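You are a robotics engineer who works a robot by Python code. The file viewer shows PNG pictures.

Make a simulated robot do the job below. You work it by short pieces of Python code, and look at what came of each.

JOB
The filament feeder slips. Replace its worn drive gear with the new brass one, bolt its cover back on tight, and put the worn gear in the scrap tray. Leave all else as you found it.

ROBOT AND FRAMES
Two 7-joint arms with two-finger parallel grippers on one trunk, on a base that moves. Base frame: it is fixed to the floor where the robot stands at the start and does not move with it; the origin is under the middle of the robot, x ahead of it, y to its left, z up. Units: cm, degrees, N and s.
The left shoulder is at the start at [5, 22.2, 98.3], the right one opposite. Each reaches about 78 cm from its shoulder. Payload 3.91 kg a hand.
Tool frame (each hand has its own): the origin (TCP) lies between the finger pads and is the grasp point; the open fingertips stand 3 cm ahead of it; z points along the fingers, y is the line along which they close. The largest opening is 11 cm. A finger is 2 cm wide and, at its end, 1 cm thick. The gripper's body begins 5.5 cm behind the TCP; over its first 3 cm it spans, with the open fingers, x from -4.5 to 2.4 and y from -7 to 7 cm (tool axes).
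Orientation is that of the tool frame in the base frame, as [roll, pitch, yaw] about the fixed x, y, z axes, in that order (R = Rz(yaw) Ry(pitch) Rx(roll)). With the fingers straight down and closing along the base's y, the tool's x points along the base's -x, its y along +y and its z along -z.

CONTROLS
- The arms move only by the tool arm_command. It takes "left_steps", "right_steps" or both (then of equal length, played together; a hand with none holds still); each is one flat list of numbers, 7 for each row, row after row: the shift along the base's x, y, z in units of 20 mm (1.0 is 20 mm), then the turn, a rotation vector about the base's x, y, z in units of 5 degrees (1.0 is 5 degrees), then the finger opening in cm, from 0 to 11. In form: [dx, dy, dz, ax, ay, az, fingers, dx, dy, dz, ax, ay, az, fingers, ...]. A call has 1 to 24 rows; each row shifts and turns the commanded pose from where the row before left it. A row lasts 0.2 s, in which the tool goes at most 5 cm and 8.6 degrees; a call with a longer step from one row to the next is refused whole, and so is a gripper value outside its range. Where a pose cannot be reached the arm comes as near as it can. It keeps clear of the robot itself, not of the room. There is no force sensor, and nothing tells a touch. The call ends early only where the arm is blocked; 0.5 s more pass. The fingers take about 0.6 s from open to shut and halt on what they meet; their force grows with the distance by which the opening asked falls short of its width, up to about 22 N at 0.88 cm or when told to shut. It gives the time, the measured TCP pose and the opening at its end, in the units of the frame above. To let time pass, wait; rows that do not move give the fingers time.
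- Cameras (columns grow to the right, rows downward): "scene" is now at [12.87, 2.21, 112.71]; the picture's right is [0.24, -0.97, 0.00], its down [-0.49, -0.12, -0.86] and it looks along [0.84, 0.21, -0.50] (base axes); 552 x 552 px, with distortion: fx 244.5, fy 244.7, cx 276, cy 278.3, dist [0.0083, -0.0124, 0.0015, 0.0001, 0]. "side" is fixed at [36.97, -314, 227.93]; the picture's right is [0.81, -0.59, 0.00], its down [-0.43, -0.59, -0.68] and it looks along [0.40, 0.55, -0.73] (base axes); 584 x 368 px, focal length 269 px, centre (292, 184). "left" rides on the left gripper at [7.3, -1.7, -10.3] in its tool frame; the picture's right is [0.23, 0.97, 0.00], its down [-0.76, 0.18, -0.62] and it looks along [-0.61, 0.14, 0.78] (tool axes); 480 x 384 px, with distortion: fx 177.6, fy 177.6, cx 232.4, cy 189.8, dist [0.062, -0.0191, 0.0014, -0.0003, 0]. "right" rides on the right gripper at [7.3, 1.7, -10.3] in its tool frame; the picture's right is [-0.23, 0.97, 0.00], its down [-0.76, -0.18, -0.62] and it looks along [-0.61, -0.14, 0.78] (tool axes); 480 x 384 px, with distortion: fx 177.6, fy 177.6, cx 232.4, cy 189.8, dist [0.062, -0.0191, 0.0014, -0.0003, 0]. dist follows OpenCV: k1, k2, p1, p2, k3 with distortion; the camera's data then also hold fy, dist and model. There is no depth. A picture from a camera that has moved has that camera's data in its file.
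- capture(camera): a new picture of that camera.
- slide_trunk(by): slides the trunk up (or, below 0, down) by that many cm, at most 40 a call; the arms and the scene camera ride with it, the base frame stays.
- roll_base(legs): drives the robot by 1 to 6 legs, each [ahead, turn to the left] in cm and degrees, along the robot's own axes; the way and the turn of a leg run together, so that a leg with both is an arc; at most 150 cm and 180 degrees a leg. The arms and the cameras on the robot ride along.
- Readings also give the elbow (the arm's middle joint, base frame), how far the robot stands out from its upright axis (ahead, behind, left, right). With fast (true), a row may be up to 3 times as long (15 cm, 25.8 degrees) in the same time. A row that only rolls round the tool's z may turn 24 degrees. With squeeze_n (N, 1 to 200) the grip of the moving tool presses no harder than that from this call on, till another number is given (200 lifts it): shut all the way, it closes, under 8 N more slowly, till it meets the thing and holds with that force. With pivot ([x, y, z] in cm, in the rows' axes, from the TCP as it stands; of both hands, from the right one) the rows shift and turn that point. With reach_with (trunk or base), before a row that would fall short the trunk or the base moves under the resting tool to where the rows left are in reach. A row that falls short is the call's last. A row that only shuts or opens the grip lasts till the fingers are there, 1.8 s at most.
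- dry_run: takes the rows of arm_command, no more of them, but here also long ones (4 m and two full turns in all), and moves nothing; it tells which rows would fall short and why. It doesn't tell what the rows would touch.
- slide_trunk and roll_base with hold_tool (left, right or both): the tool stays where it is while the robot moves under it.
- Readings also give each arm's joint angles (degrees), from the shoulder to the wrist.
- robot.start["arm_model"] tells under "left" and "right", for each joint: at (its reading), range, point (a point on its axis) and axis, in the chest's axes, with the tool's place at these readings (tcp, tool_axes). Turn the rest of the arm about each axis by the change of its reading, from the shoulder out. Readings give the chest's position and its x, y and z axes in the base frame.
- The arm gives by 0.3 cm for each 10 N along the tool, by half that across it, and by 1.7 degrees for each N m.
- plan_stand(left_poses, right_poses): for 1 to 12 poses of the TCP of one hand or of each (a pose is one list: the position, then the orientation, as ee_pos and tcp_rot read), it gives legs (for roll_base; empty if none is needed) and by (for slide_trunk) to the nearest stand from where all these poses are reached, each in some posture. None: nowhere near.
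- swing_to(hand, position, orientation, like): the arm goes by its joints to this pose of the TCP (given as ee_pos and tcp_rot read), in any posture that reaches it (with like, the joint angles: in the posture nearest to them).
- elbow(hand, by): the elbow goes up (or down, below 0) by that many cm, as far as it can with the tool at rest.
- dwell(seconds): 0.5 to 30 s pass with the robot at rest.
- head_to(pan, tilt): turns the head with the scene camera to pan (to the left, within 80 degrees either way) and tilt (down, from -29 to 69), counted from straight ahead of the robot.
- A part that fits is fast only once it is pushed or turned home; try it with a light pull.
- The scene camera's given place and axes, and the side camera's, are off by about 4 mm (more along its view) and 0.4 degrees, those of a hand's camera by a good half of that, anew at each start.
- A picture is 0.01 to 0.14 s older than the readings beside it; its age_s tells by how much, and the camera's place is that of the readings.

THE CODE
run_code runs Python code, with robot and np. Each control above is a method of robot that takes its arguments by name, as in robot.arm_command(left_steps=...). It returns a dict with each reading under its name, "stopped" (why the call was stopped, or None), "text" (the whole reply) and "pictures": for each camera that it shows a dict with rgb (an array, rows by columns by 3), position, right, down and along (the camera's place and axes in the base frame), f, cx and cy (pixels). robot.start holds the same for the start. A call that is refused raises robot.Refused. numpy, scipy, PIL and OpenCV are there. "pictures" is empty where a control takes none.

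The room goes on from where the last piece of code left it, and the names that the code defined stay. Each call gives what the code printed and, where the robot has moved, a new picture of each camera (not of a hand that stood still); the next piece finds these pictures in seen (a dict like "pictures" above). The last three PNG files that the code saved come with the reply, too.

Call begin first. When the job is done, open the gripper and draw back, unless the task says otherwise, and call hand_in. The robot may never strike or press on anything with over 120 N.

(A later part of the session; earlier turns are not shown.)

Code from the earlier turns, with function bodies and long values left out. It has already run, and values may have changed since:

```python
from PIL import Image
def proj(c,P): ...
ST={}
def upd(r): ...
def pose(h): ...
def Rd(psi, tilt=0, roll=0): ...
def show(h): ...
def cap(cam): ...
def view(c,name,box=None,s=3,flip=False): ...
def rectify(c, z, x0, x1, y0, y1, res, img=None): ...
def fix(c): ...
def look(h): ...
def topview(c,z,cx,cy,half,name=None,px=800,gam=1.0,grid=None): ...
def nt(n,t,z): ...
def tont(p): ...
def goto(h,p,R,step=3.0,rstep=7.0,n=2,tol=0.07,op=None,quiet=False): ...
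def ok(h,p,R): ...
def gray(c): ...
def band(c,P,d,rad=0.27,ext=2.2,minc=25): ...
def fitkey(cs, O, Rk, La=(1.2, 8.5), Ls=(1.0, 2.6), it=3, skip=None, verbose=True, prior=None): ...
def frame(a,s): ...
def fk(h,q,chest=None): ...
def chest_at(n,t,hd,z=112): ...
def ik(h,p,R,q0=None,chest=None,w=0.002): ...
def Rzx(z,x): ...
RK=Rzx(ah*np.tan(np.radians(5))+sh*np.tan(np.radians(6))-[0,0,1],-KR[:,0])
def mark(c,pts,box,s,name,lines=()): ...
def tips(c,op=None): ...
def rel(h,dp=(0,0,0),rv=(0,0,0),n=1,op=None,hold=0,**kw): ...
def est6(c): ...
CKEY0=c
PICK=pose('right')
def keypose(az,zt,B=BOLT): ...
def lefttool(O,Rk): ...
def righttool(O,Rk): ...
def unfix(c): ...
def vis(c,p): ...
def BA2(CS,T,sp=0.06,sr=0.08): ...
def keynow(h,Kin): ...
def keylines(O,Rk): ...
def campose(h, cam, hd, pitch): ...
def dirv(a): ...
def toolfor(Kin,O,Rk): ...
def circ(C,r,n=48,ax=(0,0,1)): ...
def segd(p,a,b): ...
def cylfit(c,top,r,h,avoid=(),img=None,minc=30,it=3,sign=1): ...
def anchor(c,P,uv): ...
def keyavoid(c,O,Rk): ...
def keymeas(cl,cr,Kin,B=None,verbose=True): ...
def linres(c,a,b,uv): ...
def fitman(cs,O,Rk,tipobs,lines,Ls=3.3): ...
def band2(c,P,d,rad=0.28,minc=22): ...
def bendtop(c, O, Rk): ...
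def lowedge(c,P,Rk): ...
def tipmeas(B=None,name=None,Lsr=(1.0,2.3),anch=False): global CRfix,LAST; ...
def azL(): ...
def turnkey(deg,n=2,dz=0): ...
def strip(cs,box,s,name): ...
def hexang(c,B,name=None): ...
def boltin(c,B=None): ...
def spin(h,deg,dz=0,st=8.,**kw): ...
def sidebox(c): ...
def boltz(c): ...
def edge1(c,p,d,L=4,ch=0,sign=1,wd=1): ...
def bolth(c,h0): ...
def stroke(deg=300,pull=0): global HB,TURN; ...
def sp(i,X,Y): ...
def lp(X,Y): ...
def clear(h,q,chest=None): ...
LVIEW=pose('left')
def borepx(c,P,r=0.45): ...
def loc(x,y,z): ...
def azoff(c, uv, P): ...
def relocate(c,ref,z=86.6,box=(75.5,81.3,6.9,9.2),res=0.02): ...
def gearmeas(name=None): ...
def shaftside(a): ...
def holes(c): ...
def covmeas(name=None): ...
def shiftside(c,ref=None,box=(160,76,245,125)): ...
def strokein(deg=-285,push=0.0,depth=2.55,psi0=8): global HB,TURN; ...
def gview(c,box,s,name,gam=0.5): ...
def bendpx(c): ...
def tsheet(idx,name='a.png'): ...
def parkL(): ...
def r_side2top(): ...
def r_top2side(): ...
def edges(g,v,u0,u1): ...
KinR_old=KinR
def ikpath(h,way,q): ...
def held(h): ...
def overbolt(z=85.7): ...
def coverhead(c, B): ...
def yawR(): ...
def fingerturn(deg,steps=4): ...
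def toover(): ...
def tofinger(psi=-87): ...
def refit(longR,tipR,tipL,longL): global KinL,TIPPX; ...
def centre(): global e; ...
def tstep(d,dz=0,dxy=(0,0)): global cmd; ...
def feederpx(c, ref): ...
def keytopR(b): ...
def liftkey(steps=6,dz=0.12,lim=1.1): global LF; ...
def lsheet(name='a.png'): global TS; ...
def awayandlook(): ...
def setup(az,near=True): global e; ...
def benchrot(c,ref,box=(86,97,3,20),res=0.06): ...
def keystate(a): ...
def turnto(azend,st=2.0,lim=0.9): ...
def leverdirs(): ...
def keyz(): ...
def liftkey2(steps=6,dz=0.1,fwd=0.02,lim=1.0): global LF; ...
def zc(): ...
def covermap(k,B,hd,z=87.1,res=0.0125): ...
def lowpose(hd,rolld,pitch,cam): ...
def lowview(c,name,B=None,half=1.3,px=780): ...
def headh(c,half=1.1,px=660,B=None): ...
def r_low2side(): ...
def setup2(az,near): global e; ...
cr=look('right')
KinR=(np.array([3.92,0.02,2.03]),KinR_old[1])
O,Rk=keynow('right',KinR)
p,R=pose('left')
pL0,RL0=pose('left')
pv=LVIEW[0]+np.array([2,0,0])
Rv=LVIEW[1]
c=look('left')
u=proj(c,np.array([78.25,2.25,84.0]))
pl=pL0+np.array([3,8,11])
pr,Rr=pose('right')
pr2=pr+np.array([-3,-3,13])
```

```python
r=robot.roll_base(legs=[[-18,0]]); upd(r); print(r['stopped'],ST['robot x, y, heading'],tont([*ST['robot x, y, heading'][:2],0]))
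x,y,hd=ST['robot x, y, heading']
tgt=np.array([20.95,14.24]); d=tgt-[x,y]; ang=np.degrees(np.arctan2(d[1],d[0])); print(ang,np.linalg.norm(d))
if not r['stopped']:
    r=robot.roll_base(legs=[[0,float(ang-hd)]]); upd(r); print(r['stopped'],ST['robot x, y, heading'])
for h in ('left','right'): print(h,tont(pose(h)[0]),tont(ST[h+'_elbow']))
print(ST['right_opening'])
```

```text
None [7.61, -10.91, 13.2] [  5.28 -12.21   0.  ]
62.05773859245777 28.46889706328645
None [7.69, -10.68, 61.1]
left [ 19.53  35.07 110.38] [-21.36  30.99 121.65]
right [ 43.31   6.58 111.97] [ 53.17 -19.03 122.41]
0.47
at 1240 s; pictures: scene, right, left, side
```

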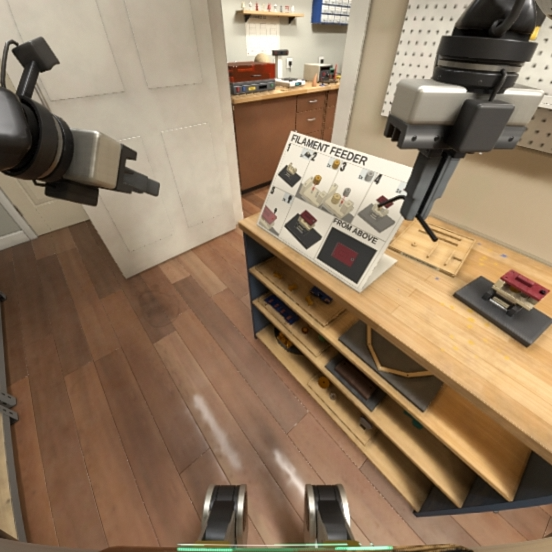

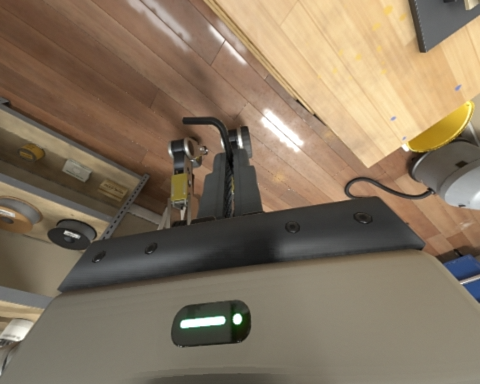

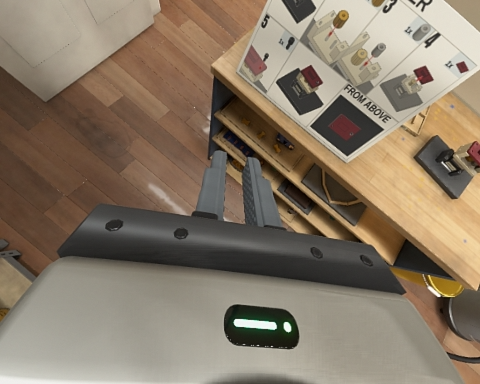

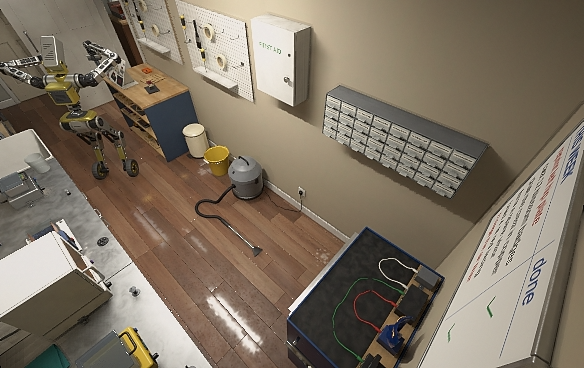

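```python
r=robot.roll_base(legs=[[27.8,0]]); upd(r); print(r['stopped'],ST['robot x, y, heading'],tont([*ST['robot x, y, heading'][:2],0]))
x,y,hd=ST['robot x, y, heading']
r=robot.roll_base(legs=[[0,float(54.8-hd)]]); upd(r); print(r['stopped'],ST['robot x, y, heading'])
for h in ('left','right'): print(h,tont(pose(h)[0]),tont(ST[h+'_elbow']))
print(ST['right_opening'],ST['right_joint angles'])
Image.fromarray(CKEY0['rgb']).resize((960,768)).save('k0.png'); print({k:v for k,v in CKEY0.items() if k!='rgb'})
```

```text
None [21.63, 13.61, 60.9] [23.91  9.02  0.  ]
None [21.6, 13.72, 54.9]
left [ 43.05  54.86 110.34] [  1.48  55.32 121.76]
right [ 63.67  23.83 111.87] [ 70.98  -2.81 122.43]
0.47 [115.8, 42.9, -86.3, 104.6, -65.8, 105.3, 63.6]
{'position': array([94.08, 32.69, 92.79]), 'right': array([ 0.04, -0.99, -0.12]), 'down': array([-0.81, -0.1 ,  0.57]), 'along': array([-0.58,  0.07, -0.81]), 'f': 177.6, 'cx': 232.4, 'cy': 189.8, 'fy': 177.6, 'dist': array([ 0.06, -0.02,  0.  , -0.  ,  0.  ]), 'model': 'radial', 'age_s': 0.044, 'tp': array([87.17, 33.71, 82.19]), 'tR': array([[ 0.96,  0.27,  0.05],
       [ 0.26, -0.96,  0.12],
       [ 0.08, -0.11, -0.99]]), 'op': 1.56, 'h': 'right'}
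at 1244 s; pictures: scene, right, left, side, k0.png
```

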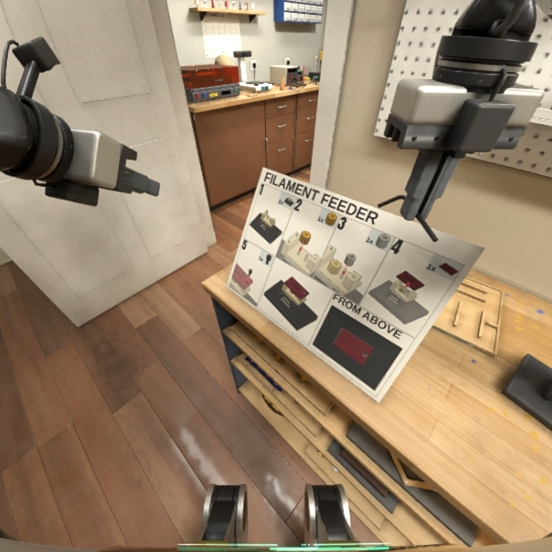

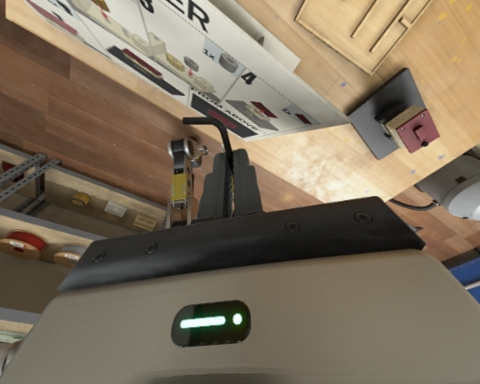

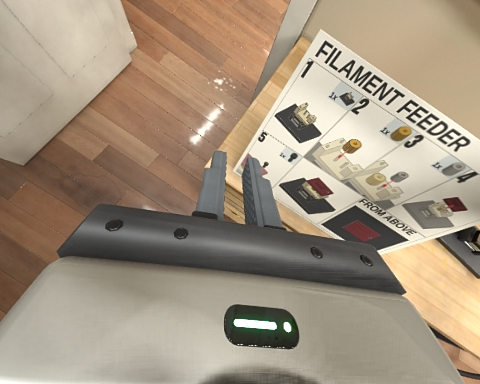

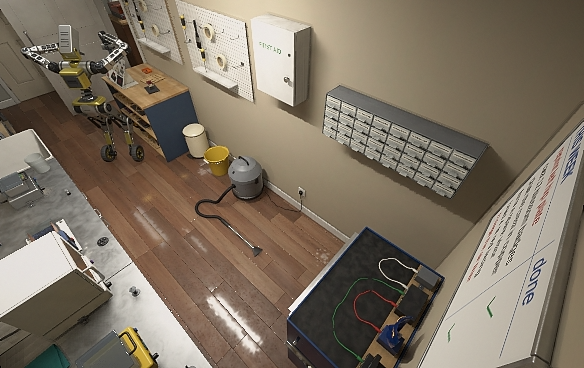

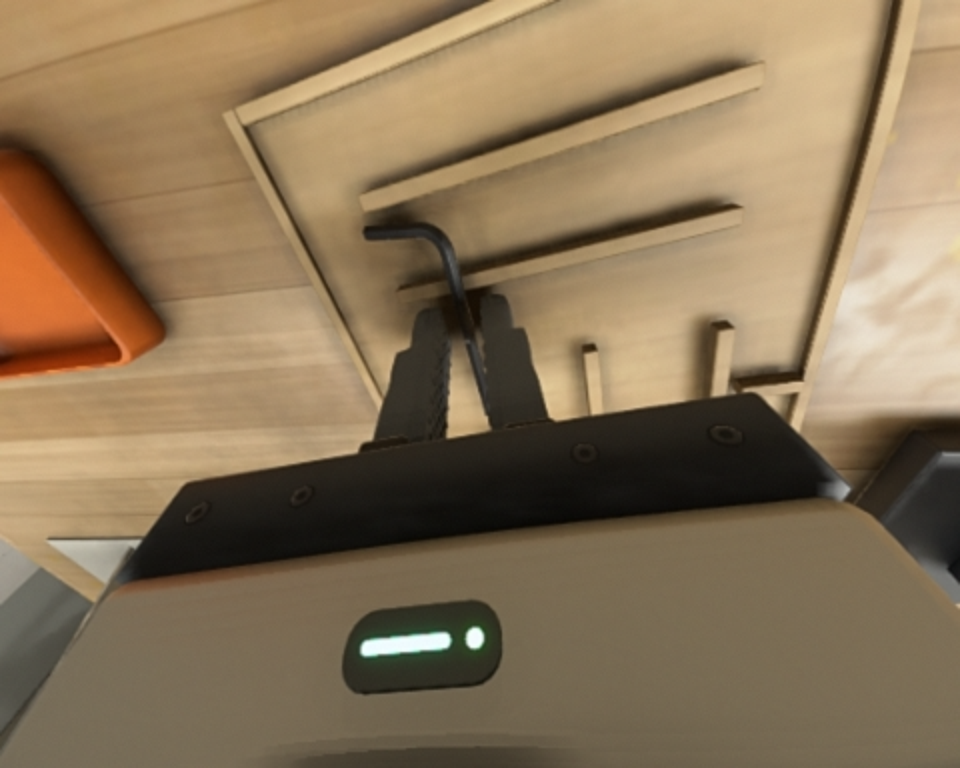

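```python
pr,Rr=pose('right')
way=[(nt(68,4,112),Rd(-145)),(nt(82,3,103),Rd(-165)),(nt(86,6,95),RK),(PICK[0]+[0,0,7],RK),(PICK[0],RK)]
print(tont(PICK[0]))
q=np.array(ST['right_joint angles'])
for w in way:
    q,er=ikpath('right',[w],q); print(q.round(0),round(er,2),clear('right',q),tont(fk('right',q)[2][3]))
print(ok('right',*way[0]))
goto('right',*way[0],n=0); held('right')
print(ok('right',*way[1]))
goto('right',*way[1],n=0); held('right')
print(clear('right',np.array(ST['right_joint angles'])))
```

```text
[92.12 15.66 82.17]
[ 151.   80. -114.  121.  -62.  115.   65.] 0.0 [np.float64(33.8), np.float64(29.1), np.float64(18.0)] [ 65.54 -21.64 117.96]
[ 137.   80. -125.   99.  -81.  100.   57.] 0.0 [np.float64(33.3), np.float64(23.7), np.float64(16.2)] [ 66.51 -20.75 116.54]
[ 126.   78. -130.   95.  -84.   77.   54.] 0.0 [np.float64(32.6), np.float64(19.3), np.float64(15.8)] [ 67.55 -19.36 116.02]
[ 105.   53. -127.   67.  -71.   64.   48.] 0.0 [np.float64(24.6), np.float64(16.1), np.float64(18.0)] [ 72.04  -6.89 116.38]
[  96.   50. -127.   63.  -70.   56.   46.] 0.0 [np.float64(22.0), np.float64(14.0), np.float64(17.6)] [ 72.45  -5.24 113.25]
True
right t 1245.9 pos [ 65.78  17.26 111.9 ] rpy [179.8, 0.4, 35.1] open 0.47 J [146.3, 80.5, -109.5, 121.2, -61.8, 115.9, 65.5] elb [68.76, -8.31, 117.7] stopped None
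   nt [ 67.9   3.8 111.9] elbow nt [ 65.72 -21.85 117.7 ] err [-0.06 -0.22 -0.1 ]
True
right t 1247.6 pos [ 79.59  19.4  103.01] rpy [180.0, -0.4, 14.8] open 0.47 J [132.5, 80.6, -120.0, 100.3, -81.8, 100.6, 58.5] elb [69.37, -7.1, 116.37] stopped None
   nt [ 81.86   3.14 103.01] elbow nt [ 66.56 -20.79 116.37] err [-0.17  0.11  0.01]
[np.float64(33.4), np.float64(23.4), np.float64(15.8)]
at 1248 s; pictures: scene, right, side
```

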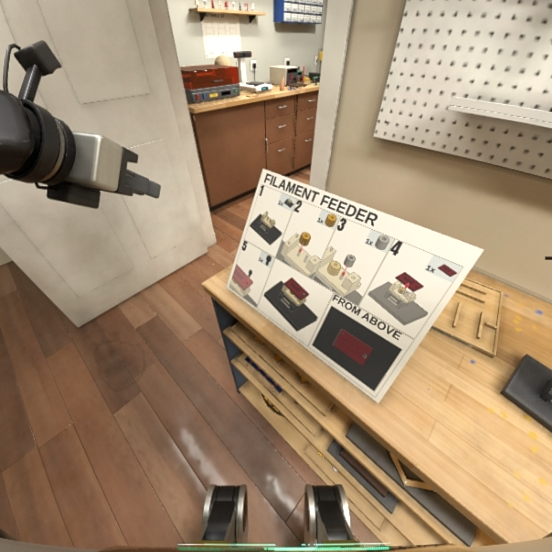

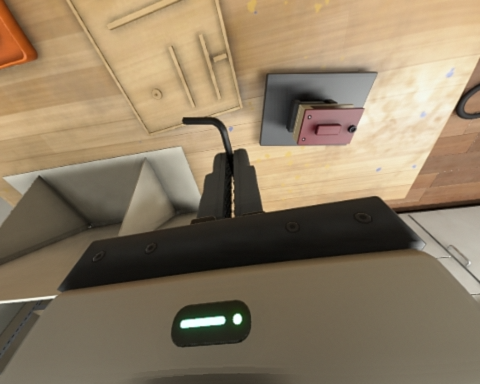

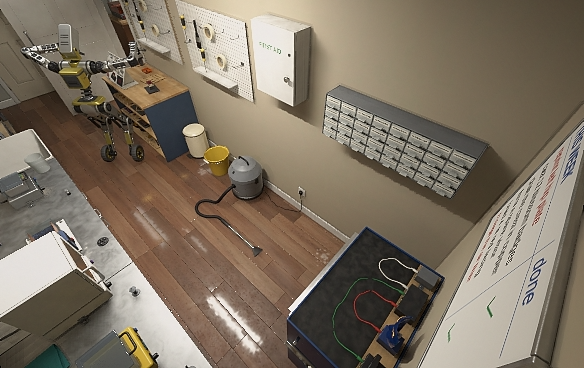

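```python
print(ok('right',*way[2])); goto('right',*way[2],n=0); held('right')
p5=PICK[0]+[0,0,5]
print(ok('right',p5,RK)); goto('right',p5,RK,n=1); held('right')
print(clear('right',np.array(ST['right_joint angles'])))
c=look('right'); CR1=c
A=rectify(CKEY0,79.5,86,100,20,42,0.03)[0]; B=rectify(c,79.5,86,100,20,42,0.03)[0]
Image.fromarray(np.hstack([A,B])).save('a.png')
```

```text
True
right t 1248.9 pos [83.21 22.99 94.89] rpy [-173.8, -4.9, 14.9] open 0.47 J [116.4, 78.6, -118.6, 94.8, -85.5, 79.0, 54.4] elb [70.34, -5.48, 114.98] stopped None
   nt [86.12  5.94 94.89] elbow nt [ 67.84 -19.39 114.98] err [ 0.13 -0.04 -0.11]
True
right t 1250.9 pos [87.25 33.84 87.14] rpy [-174.3, -4.9, 14.5] open 0.47 J [98.4, 53.1, -119.1, 65.7, -75.6, 64.4, 48.9] elb [72.41, 7.93, 114.46] stopped None
   nt [92.25 15.77 87.14] elbow nt [ 72.54  -6.67 114.46] err [ 0.1   0.13 -0.03]
[np.float64(23.8), np.float64(15.2), np.float64(17.8)]
at 1251 s; pictures: scene, right, side, a.png
```

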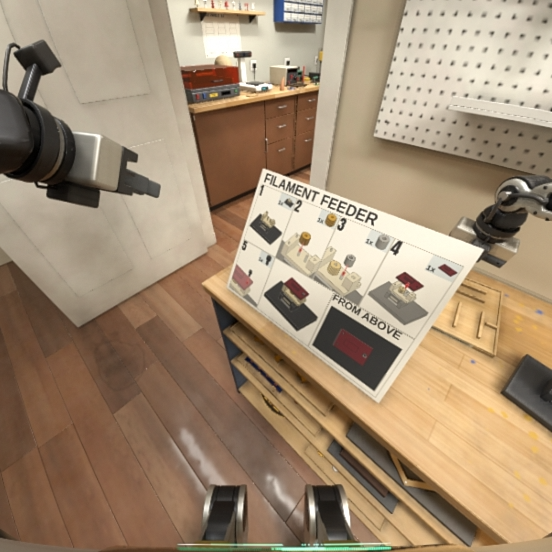

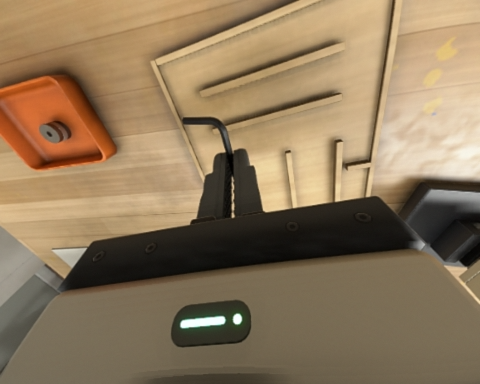

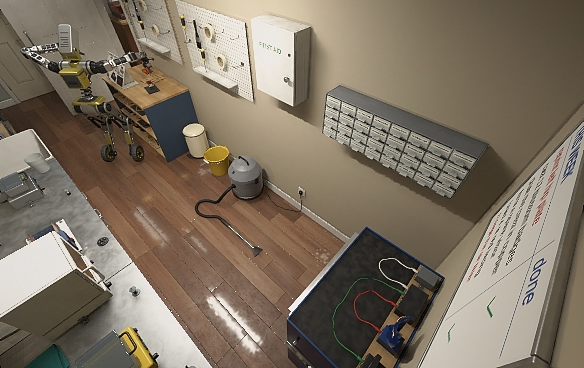

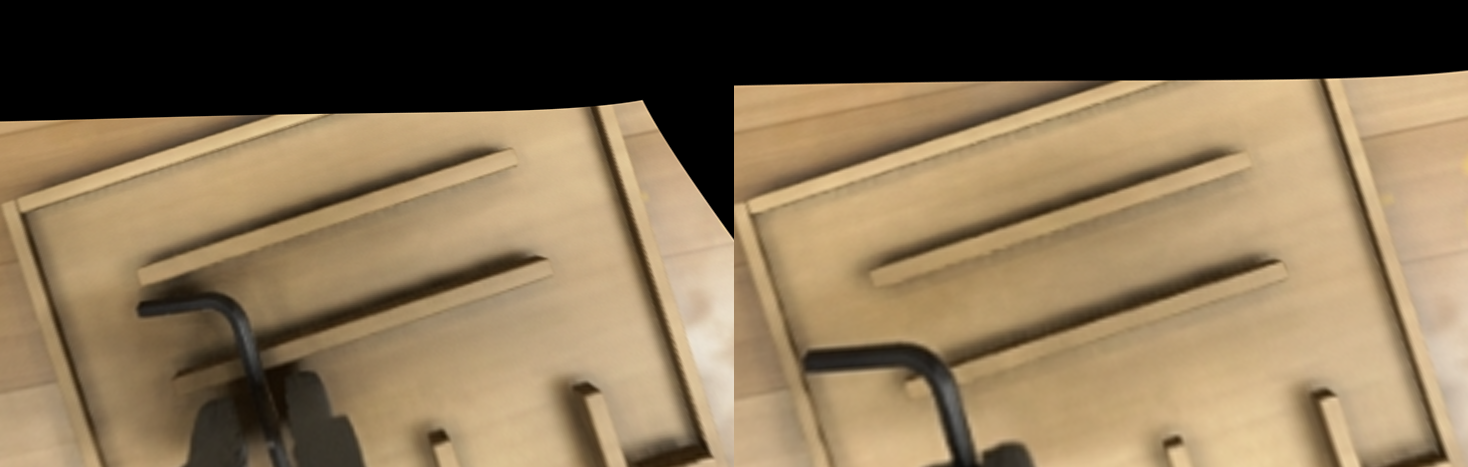

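```python
pt=PICK[0]+np.array([0.1,0.02,0])
goto('right',pt+[0,0,1.5],RK,step=1.2,n=1); held('right')
goto('right',pt+[0,0,0.5],RK,step=0.5,n=1); held('right')
c=look('right'); CR2=c
box=(160,80,290,190)
view(CKEY0,'a.png',box,6); view(c,'b.png',box,6)
Image.fromarray(np.hstack([np.array(Image.open('a.png')),np.array(Image.open('b.png'))])).save('c.png')
import os; os.remove('a.png'); os.remove('b.png')
```

```text
right t 1252.5 pos [87.28 33.67 83.61] rpy [-173.9, -4.7, 14.3] open 0.47 J [93.3, 52.1, -118.6, 63.1, -74.9, 60.3, 47.5] elb [72.26, 8.25, 112.61] stopped None
   nt [92.24 15.59 83.61] elbow nt [ 72.45  -6.32 112.61] err [ 0.03 -0.06 -0.06]
right t 1253.7 pos [87.15 33.66 82.51] rpy [-174.1, -5.4, 14.9] open 0.47 J [92.3, 52.0, -118.8, 63.5, -75.8, 58.6, 47.6] elb [72.23, 8.4, 112.43] stopped None
   nt [92.11 15.61 82.51] elbow nt [ 72.45  -6.17 112.43] err [-0.1  -0.07 -0.16]
at 1254 s; pictures: scene, right, side, c.png
```

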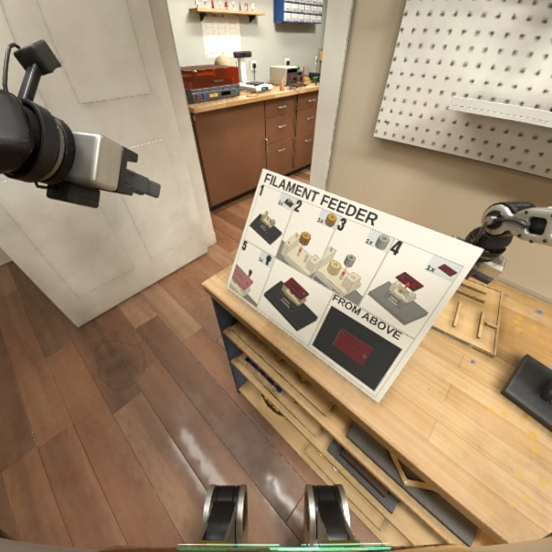

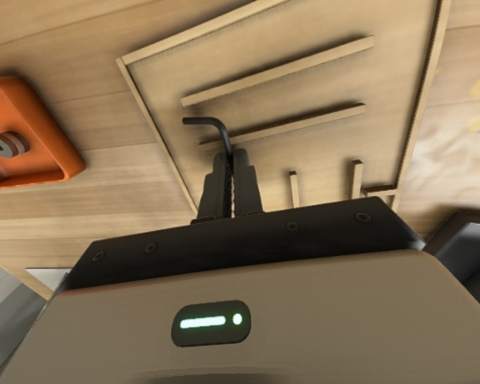

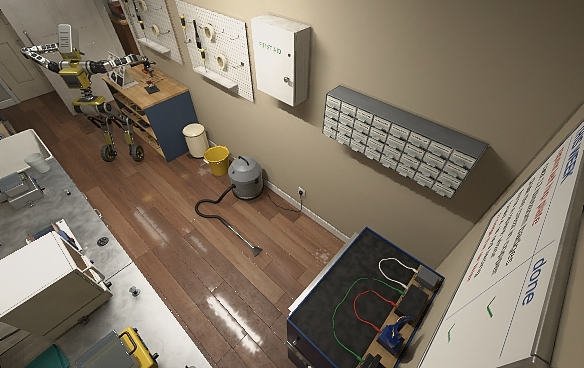

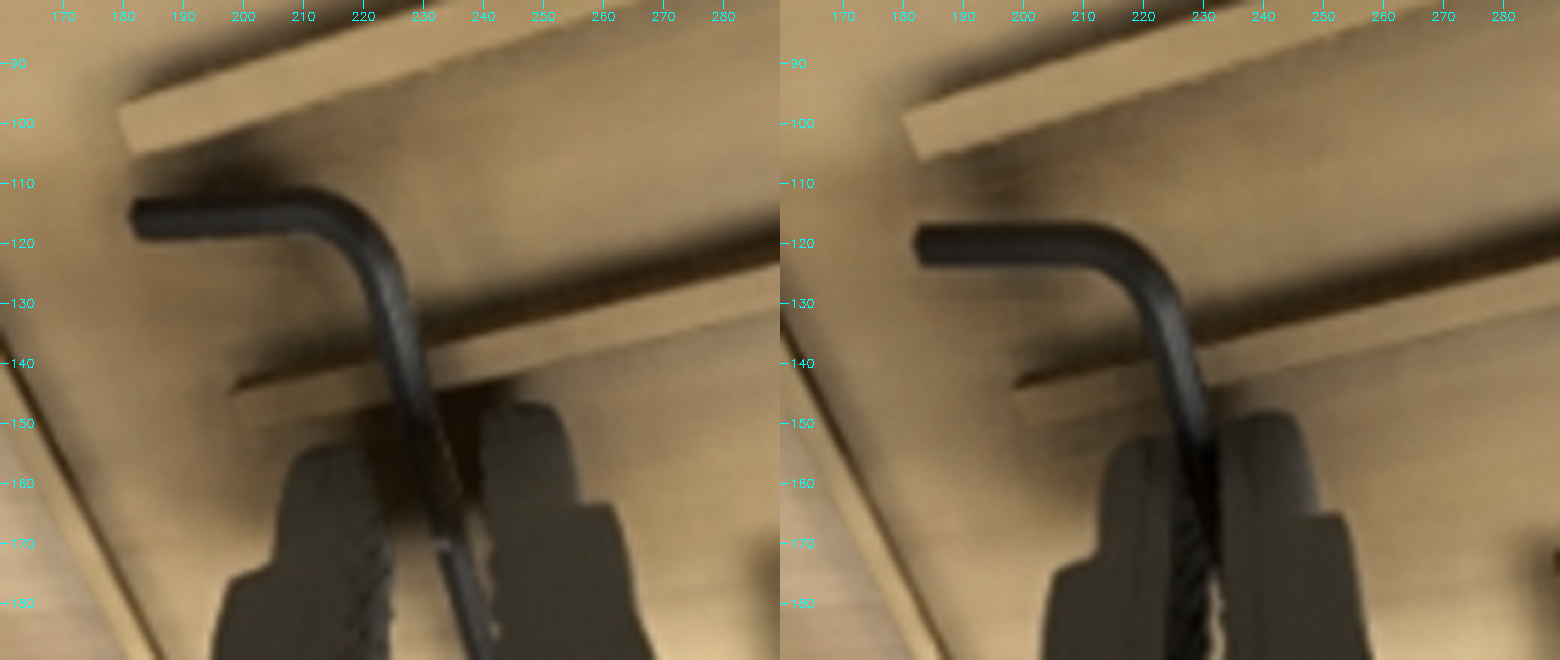

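```python
rel('right',(0.22,0.06,-0.38),n=2,hold=3); show('right'); held('right')
c=look('right'); CR3=c
rel('right',op=0.9,hold=3); show('right')
rel('right',op=1.8,hold=3); show('right')
c=look('right'); CR4=c
ims=[]
for k in (CR3,CR4):
    view(k,'c.png',box,6); ims.append(np.array(Image.open('c.png')))
Image.fromarray(np.hstack(ims)).save('c.png')
```

```text
right t 1254.7 pos [87.38 33.77 82.29] rpy [-173.9, -5.4, 15.1] open 0.47 J [91.6, 51.5, -118.6, 62.4, -75.3, 58.4, 46.9] elb [72.11, 8.43, 112.19] stopped None
right t 1255.9 pos [87.39 33.76 82.3 ] rpy [-173.9, -5.4, 15.1] open 0.9 J [91.6, 51.5, -118.6, 62.4, -75.3, 58.4, 46.9] elb [72.11, 8.43, 112.19] stopped None
right t 1257.1 pos [87.39 33.76 82.3 ] rpy [-173.9, -5.4, 15.1] open 1.79 J [91.6, 51.5, -118.6, 62.4, -75.3, 58.4, 46.9] elb [72.11, 8.43, 112.19] stopped None
at 1257 s; pictures: scene, right, side, c.png
```

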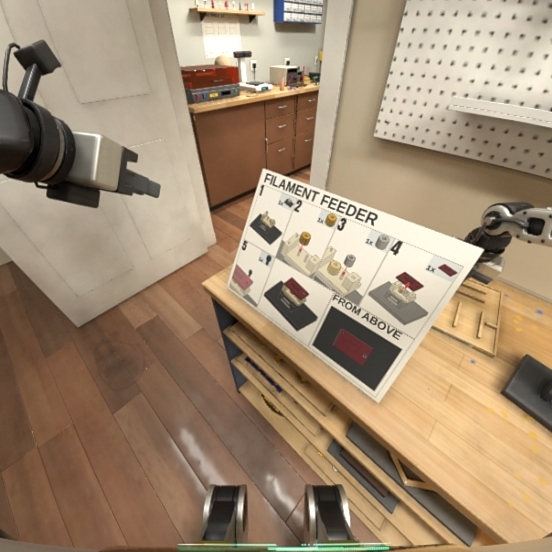

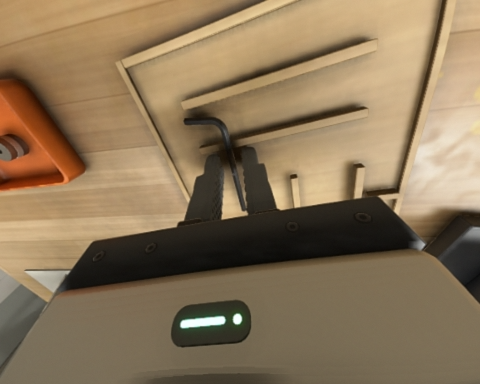

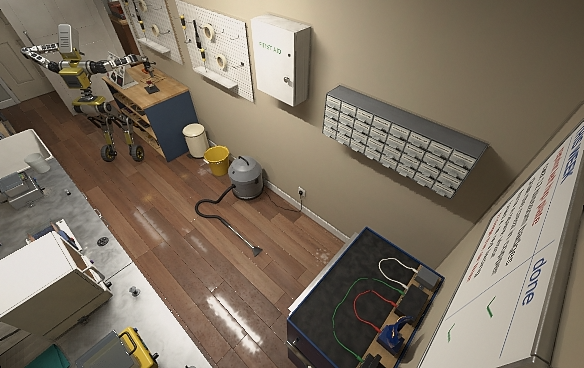

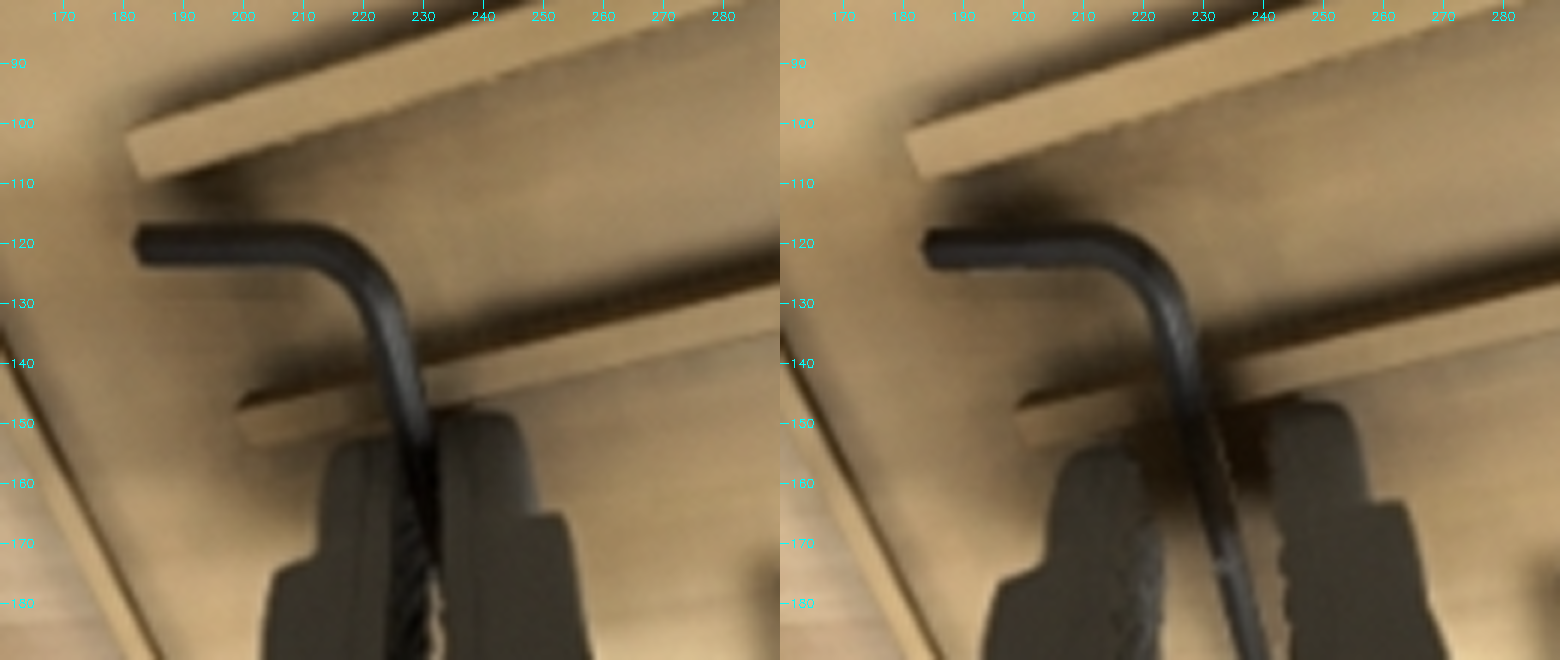

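```python
rel('right',(-0.2,0,2.0),n=2,hold=1); assert not ST['stopped']
goto('right',PICK[0]+[0,0,7],RK,n=0); assert not ST['stopped']
rel('right',op=8,hold=3); show('right')
c=look('right'); CR5=c
view(c,'c.png',(0,0,420,230),3)
```

```text
right t 1258.7 pos [87.02 33.79 89.3 ] rpy [-174.1, -5.2, 15.0] open 1.79 J [100.7, 54.1, -118.6, 67.4, -76.2, 66.6, 49.3] elb [72.35, 7.08, 115.36] stopped None
   nt [92.01 15.76 89.3 ] elbow nt [ 72.31  -7.49 115.36] err [-0.13  0.08  0.13]
right t 1260.0 pos [87.07 33.64 89.19] rpy [-173.8, -4.7, 14.9] open 8.03 J [100.5, 54.3, -118.3, 67.1, -75.8, 66.8, 48.8] elb [72.26, 7.17, 115.44] stopped None
at 1260 s; pictures: scene, right, side, c.png
```

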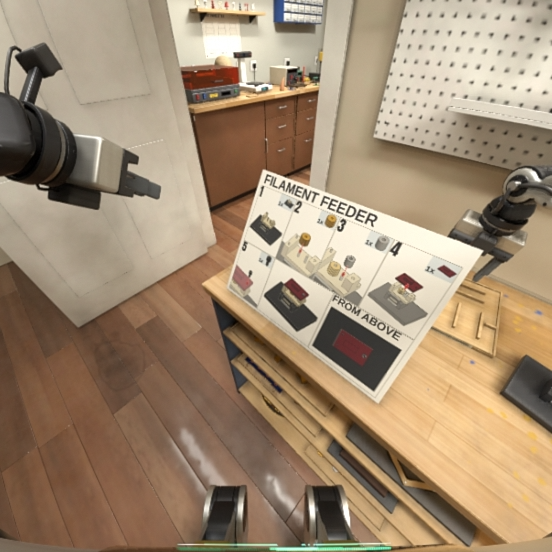

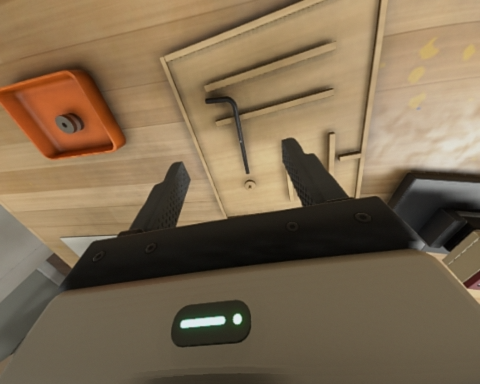

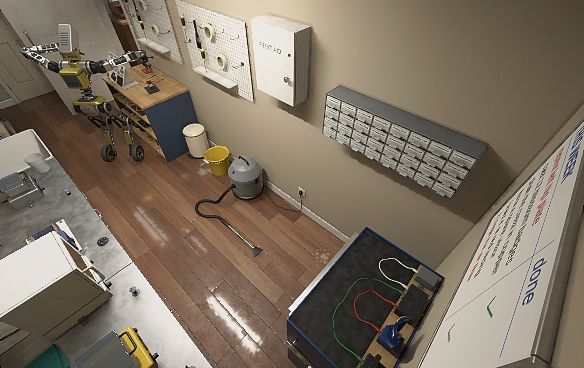

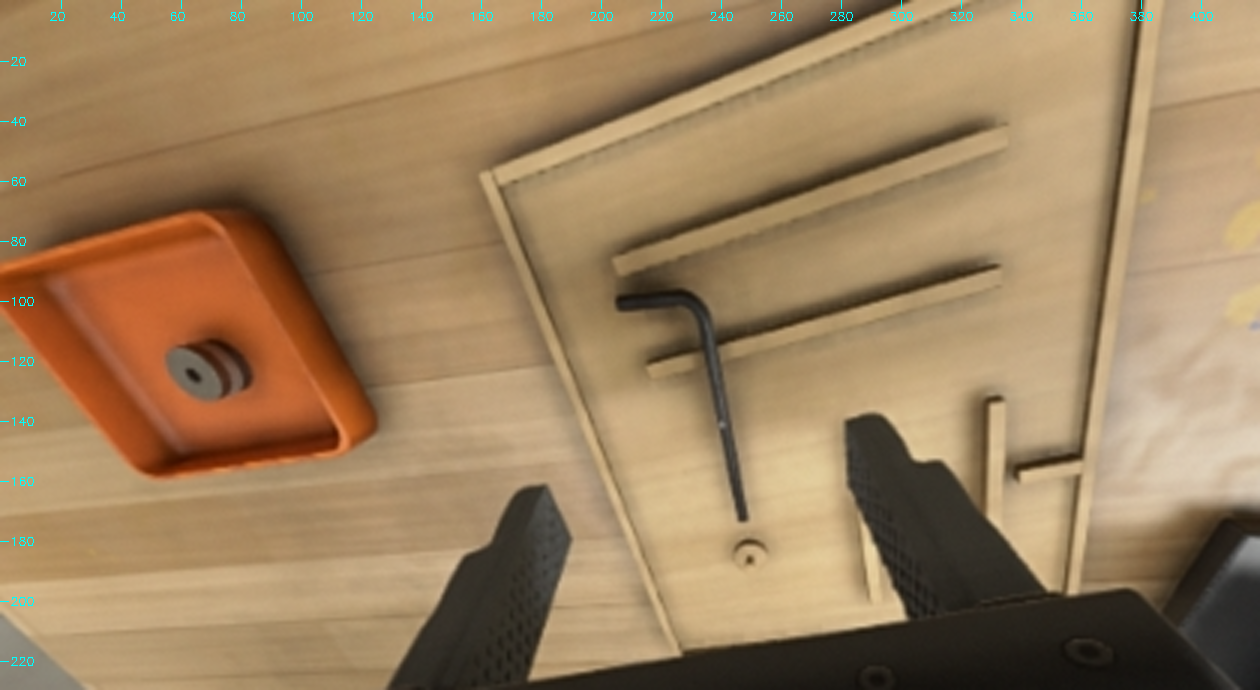

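```python
for w in (way[2],way[1]):
    assert ok('right',*w); goto('right',*w,n=0); assert not ST['stopped']
c=look('right'); CE=c
view(c,'a.png',(240,50,400,170),6)
w=(nt(66,-2,112),Rd(-150))
assert ok('right',*w); goto('right',*w,n=0); assert not ST['stopped']
rel('left',op=8,hold=3); show('left')
r=robot.head_to(pan=-35,tilt=38); upd(r)
c=cap('scene'); view(c,'b.png',(60,100,480,400),3)
```

```text
right t 1261.5 pos [83.16 23.15 94.91] rpy [-174.3, -5.3, 15.0] open 8.03 J [116.7, 78.4, -117.9, 95.1, -86.0, 80.1, 54.9] elb [70.06, -5.63, 114.74] stopped None
   nt [86.11  6.11 94.91] elbow nt [ 67.53 -19.48 114.74] err [ 0.08  0.12 -0.09]
right t 1262.7 pos [ 79.7   19.33 103.14] rpy [-180.0, 0.1, 14.9] open 8.03 J [125.2, 80.8, -110.4, 98.9, -82.3, 103.3, 58.1] elb [69.64, -6.74, 115.13] stopped None
   nt [ 81.95   3.05 103.14] elbow nt [ 66.9  -20.49 115.13] err [-0.06  0.04  0.14]
right hand would fall short: row 2, 3 (row 2: joint 1, 6 at its end (1 is at the shoulder); short by 3.1 cm and 2.0 degrees; another posture of the arm reaches the last pose; with reach_with the robot looks for a place from which the rows are in reach)
Traceback (most recent call last):
  File "code209", line 6, in <module>
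    assert ok('right',*w); goto('right',*w,n=0); assert not ST['stopped']
           ~~^^^^^^^^^^^^
AssertionError
at 1263 s; pictures: scene, right, side, a.png
```

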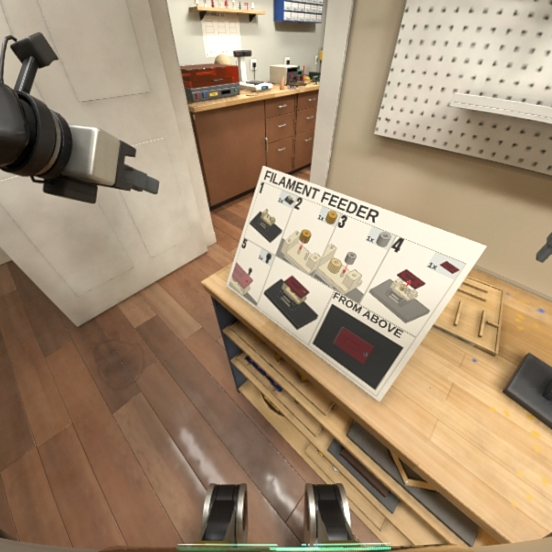

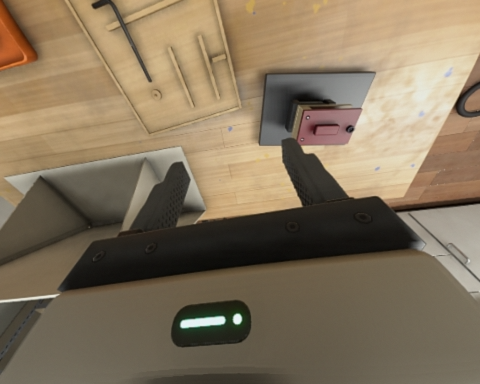

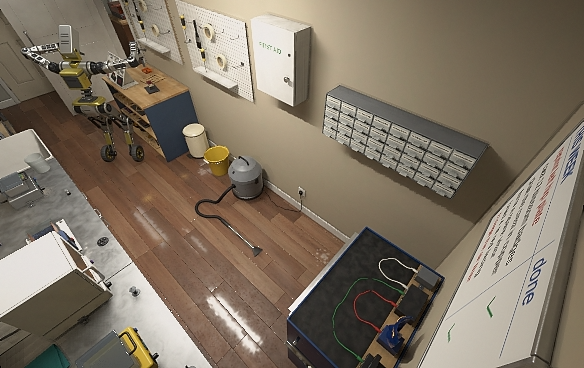

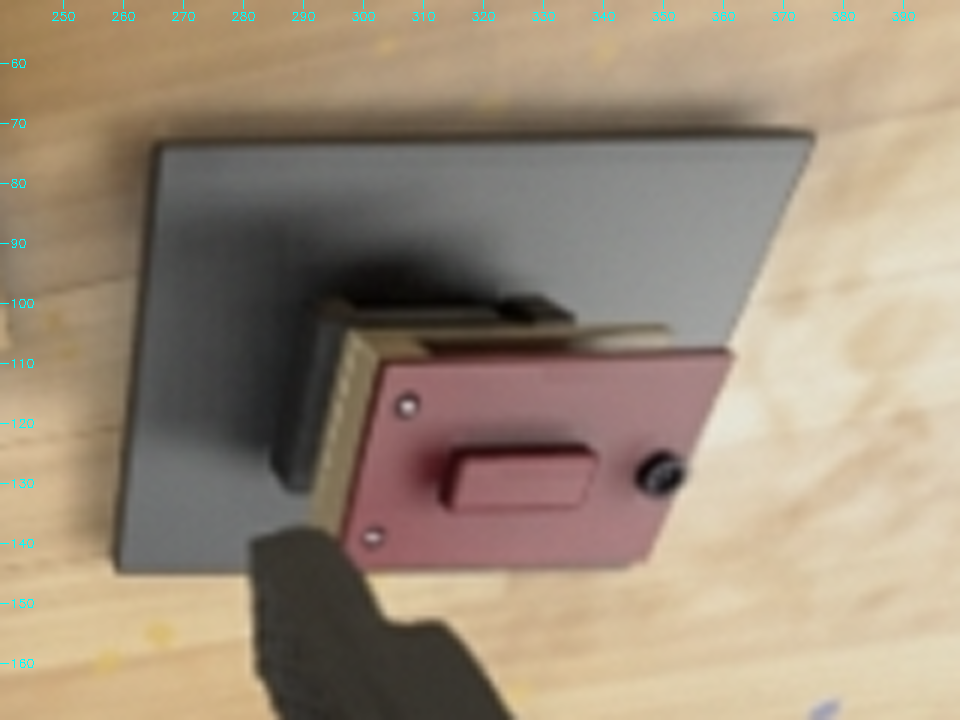

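```python
for w in [(nt(76,2,111),Rd(-158)),(nt(78,3,110),Rd(-165)),way[0]]:
    if ok('right',*w):
        goto('right',*w,n=0); break
assert not ST['stopped']
rel('left',op=8,hold=3); show('left')
assert pose('right')[0][2]>108
r=robot.roll_base(legs=[[-18,0]]); upd(r); print(r['stopped'],ST['robot x, y, heading'])
for h in ('left','right'): print(h,tont(pose(h)[0]),ST[h+'_opening'])
r=robot.head_to(pan=-35,tilt=38); upd(r)
c=cap('scene'); view(c,'b.png',(60,100,480,400),3)
```

```text
right t 1264.0 pos [ 73.93  16.82 110.79] rpy [179.8, -0.2, 21.9] open 8.03 J [150.1, 81.4, -120.1, 107.5, -72.7, 115.5, 60.5] elb [68.68, -8.41, 117.0] stopped None
   nt [ 75.8    1.74 110.79] elbow nt [ 65.62 -21.93 117.  ] err [-0.15 -0.29 -0.21]
left t 1265.3 pos [ 31.27  62.34 110.34] rpy [-179.2, -50.4, 35.9] open 8.03 J [136.9, 65.0, -118.6, 130.1, 74.3, -55.1, -125.4] elb [-9.25, 54.53, 121.88] stopped None
None [10.88, -0.85, 54.9]
left [ 30.18  42.51 110.42] 8.03
right [ 62.61 -10.7  110.97] 8.03
at 1268 s; pictures: scene, right, left, side, b.png
```

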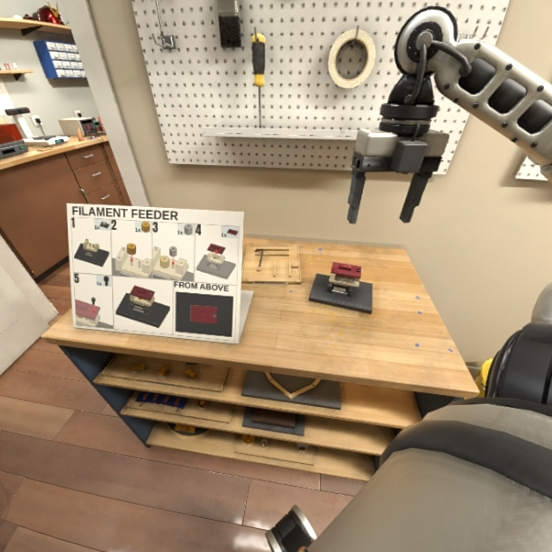

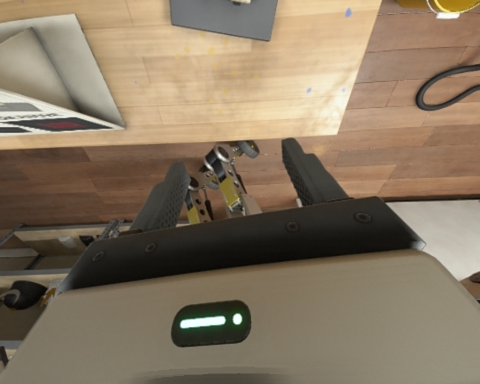

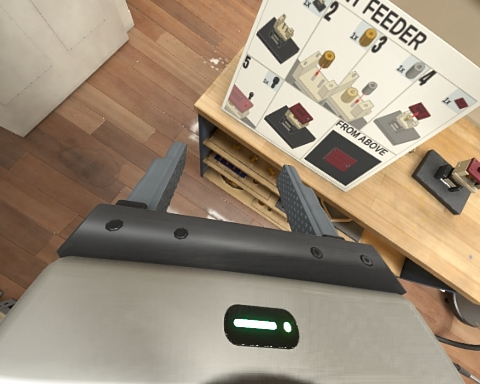

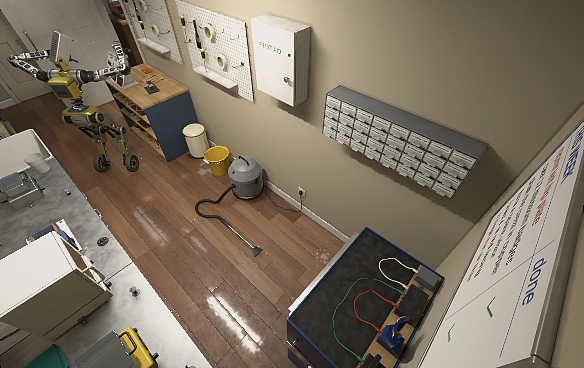

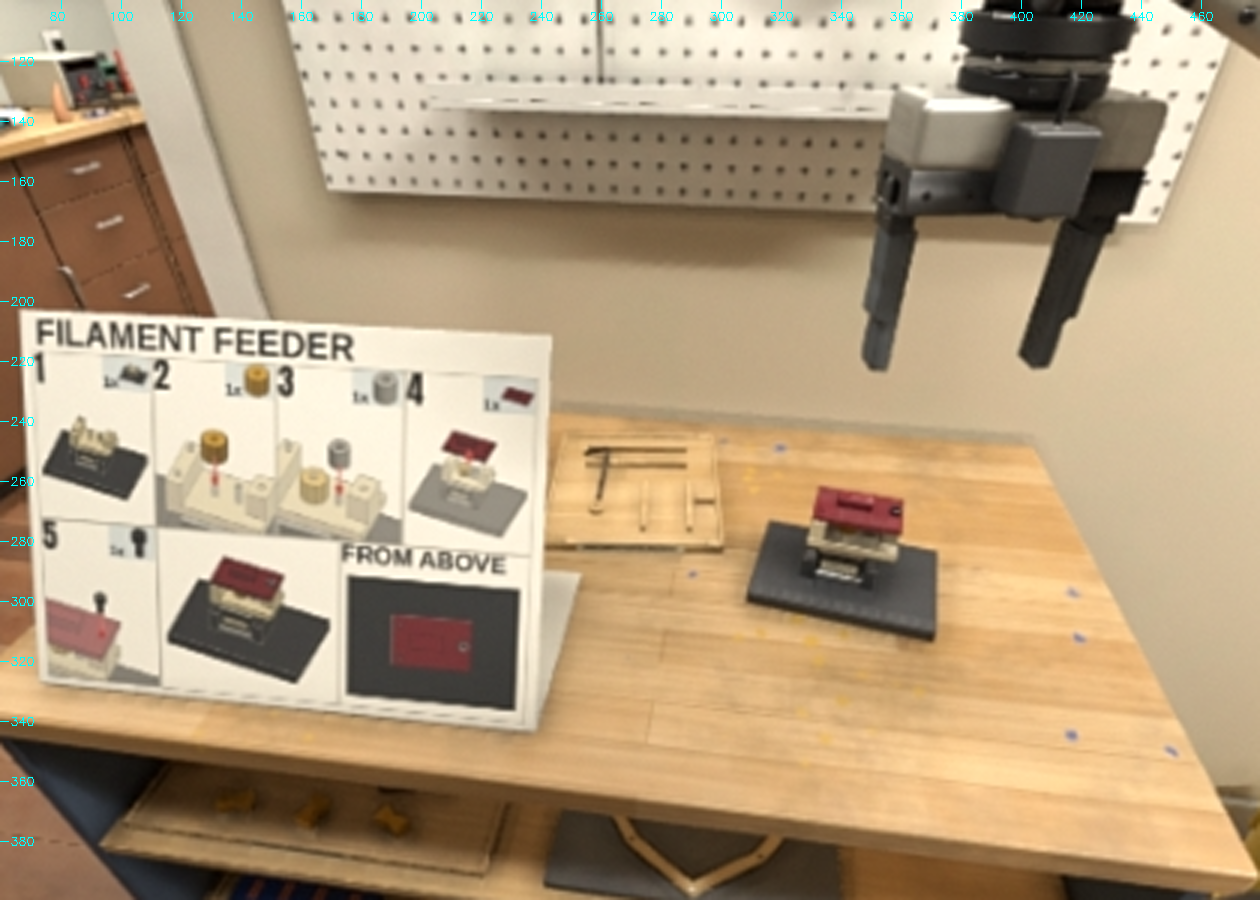

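Request:
hand_in()

```text
Handed in.
```

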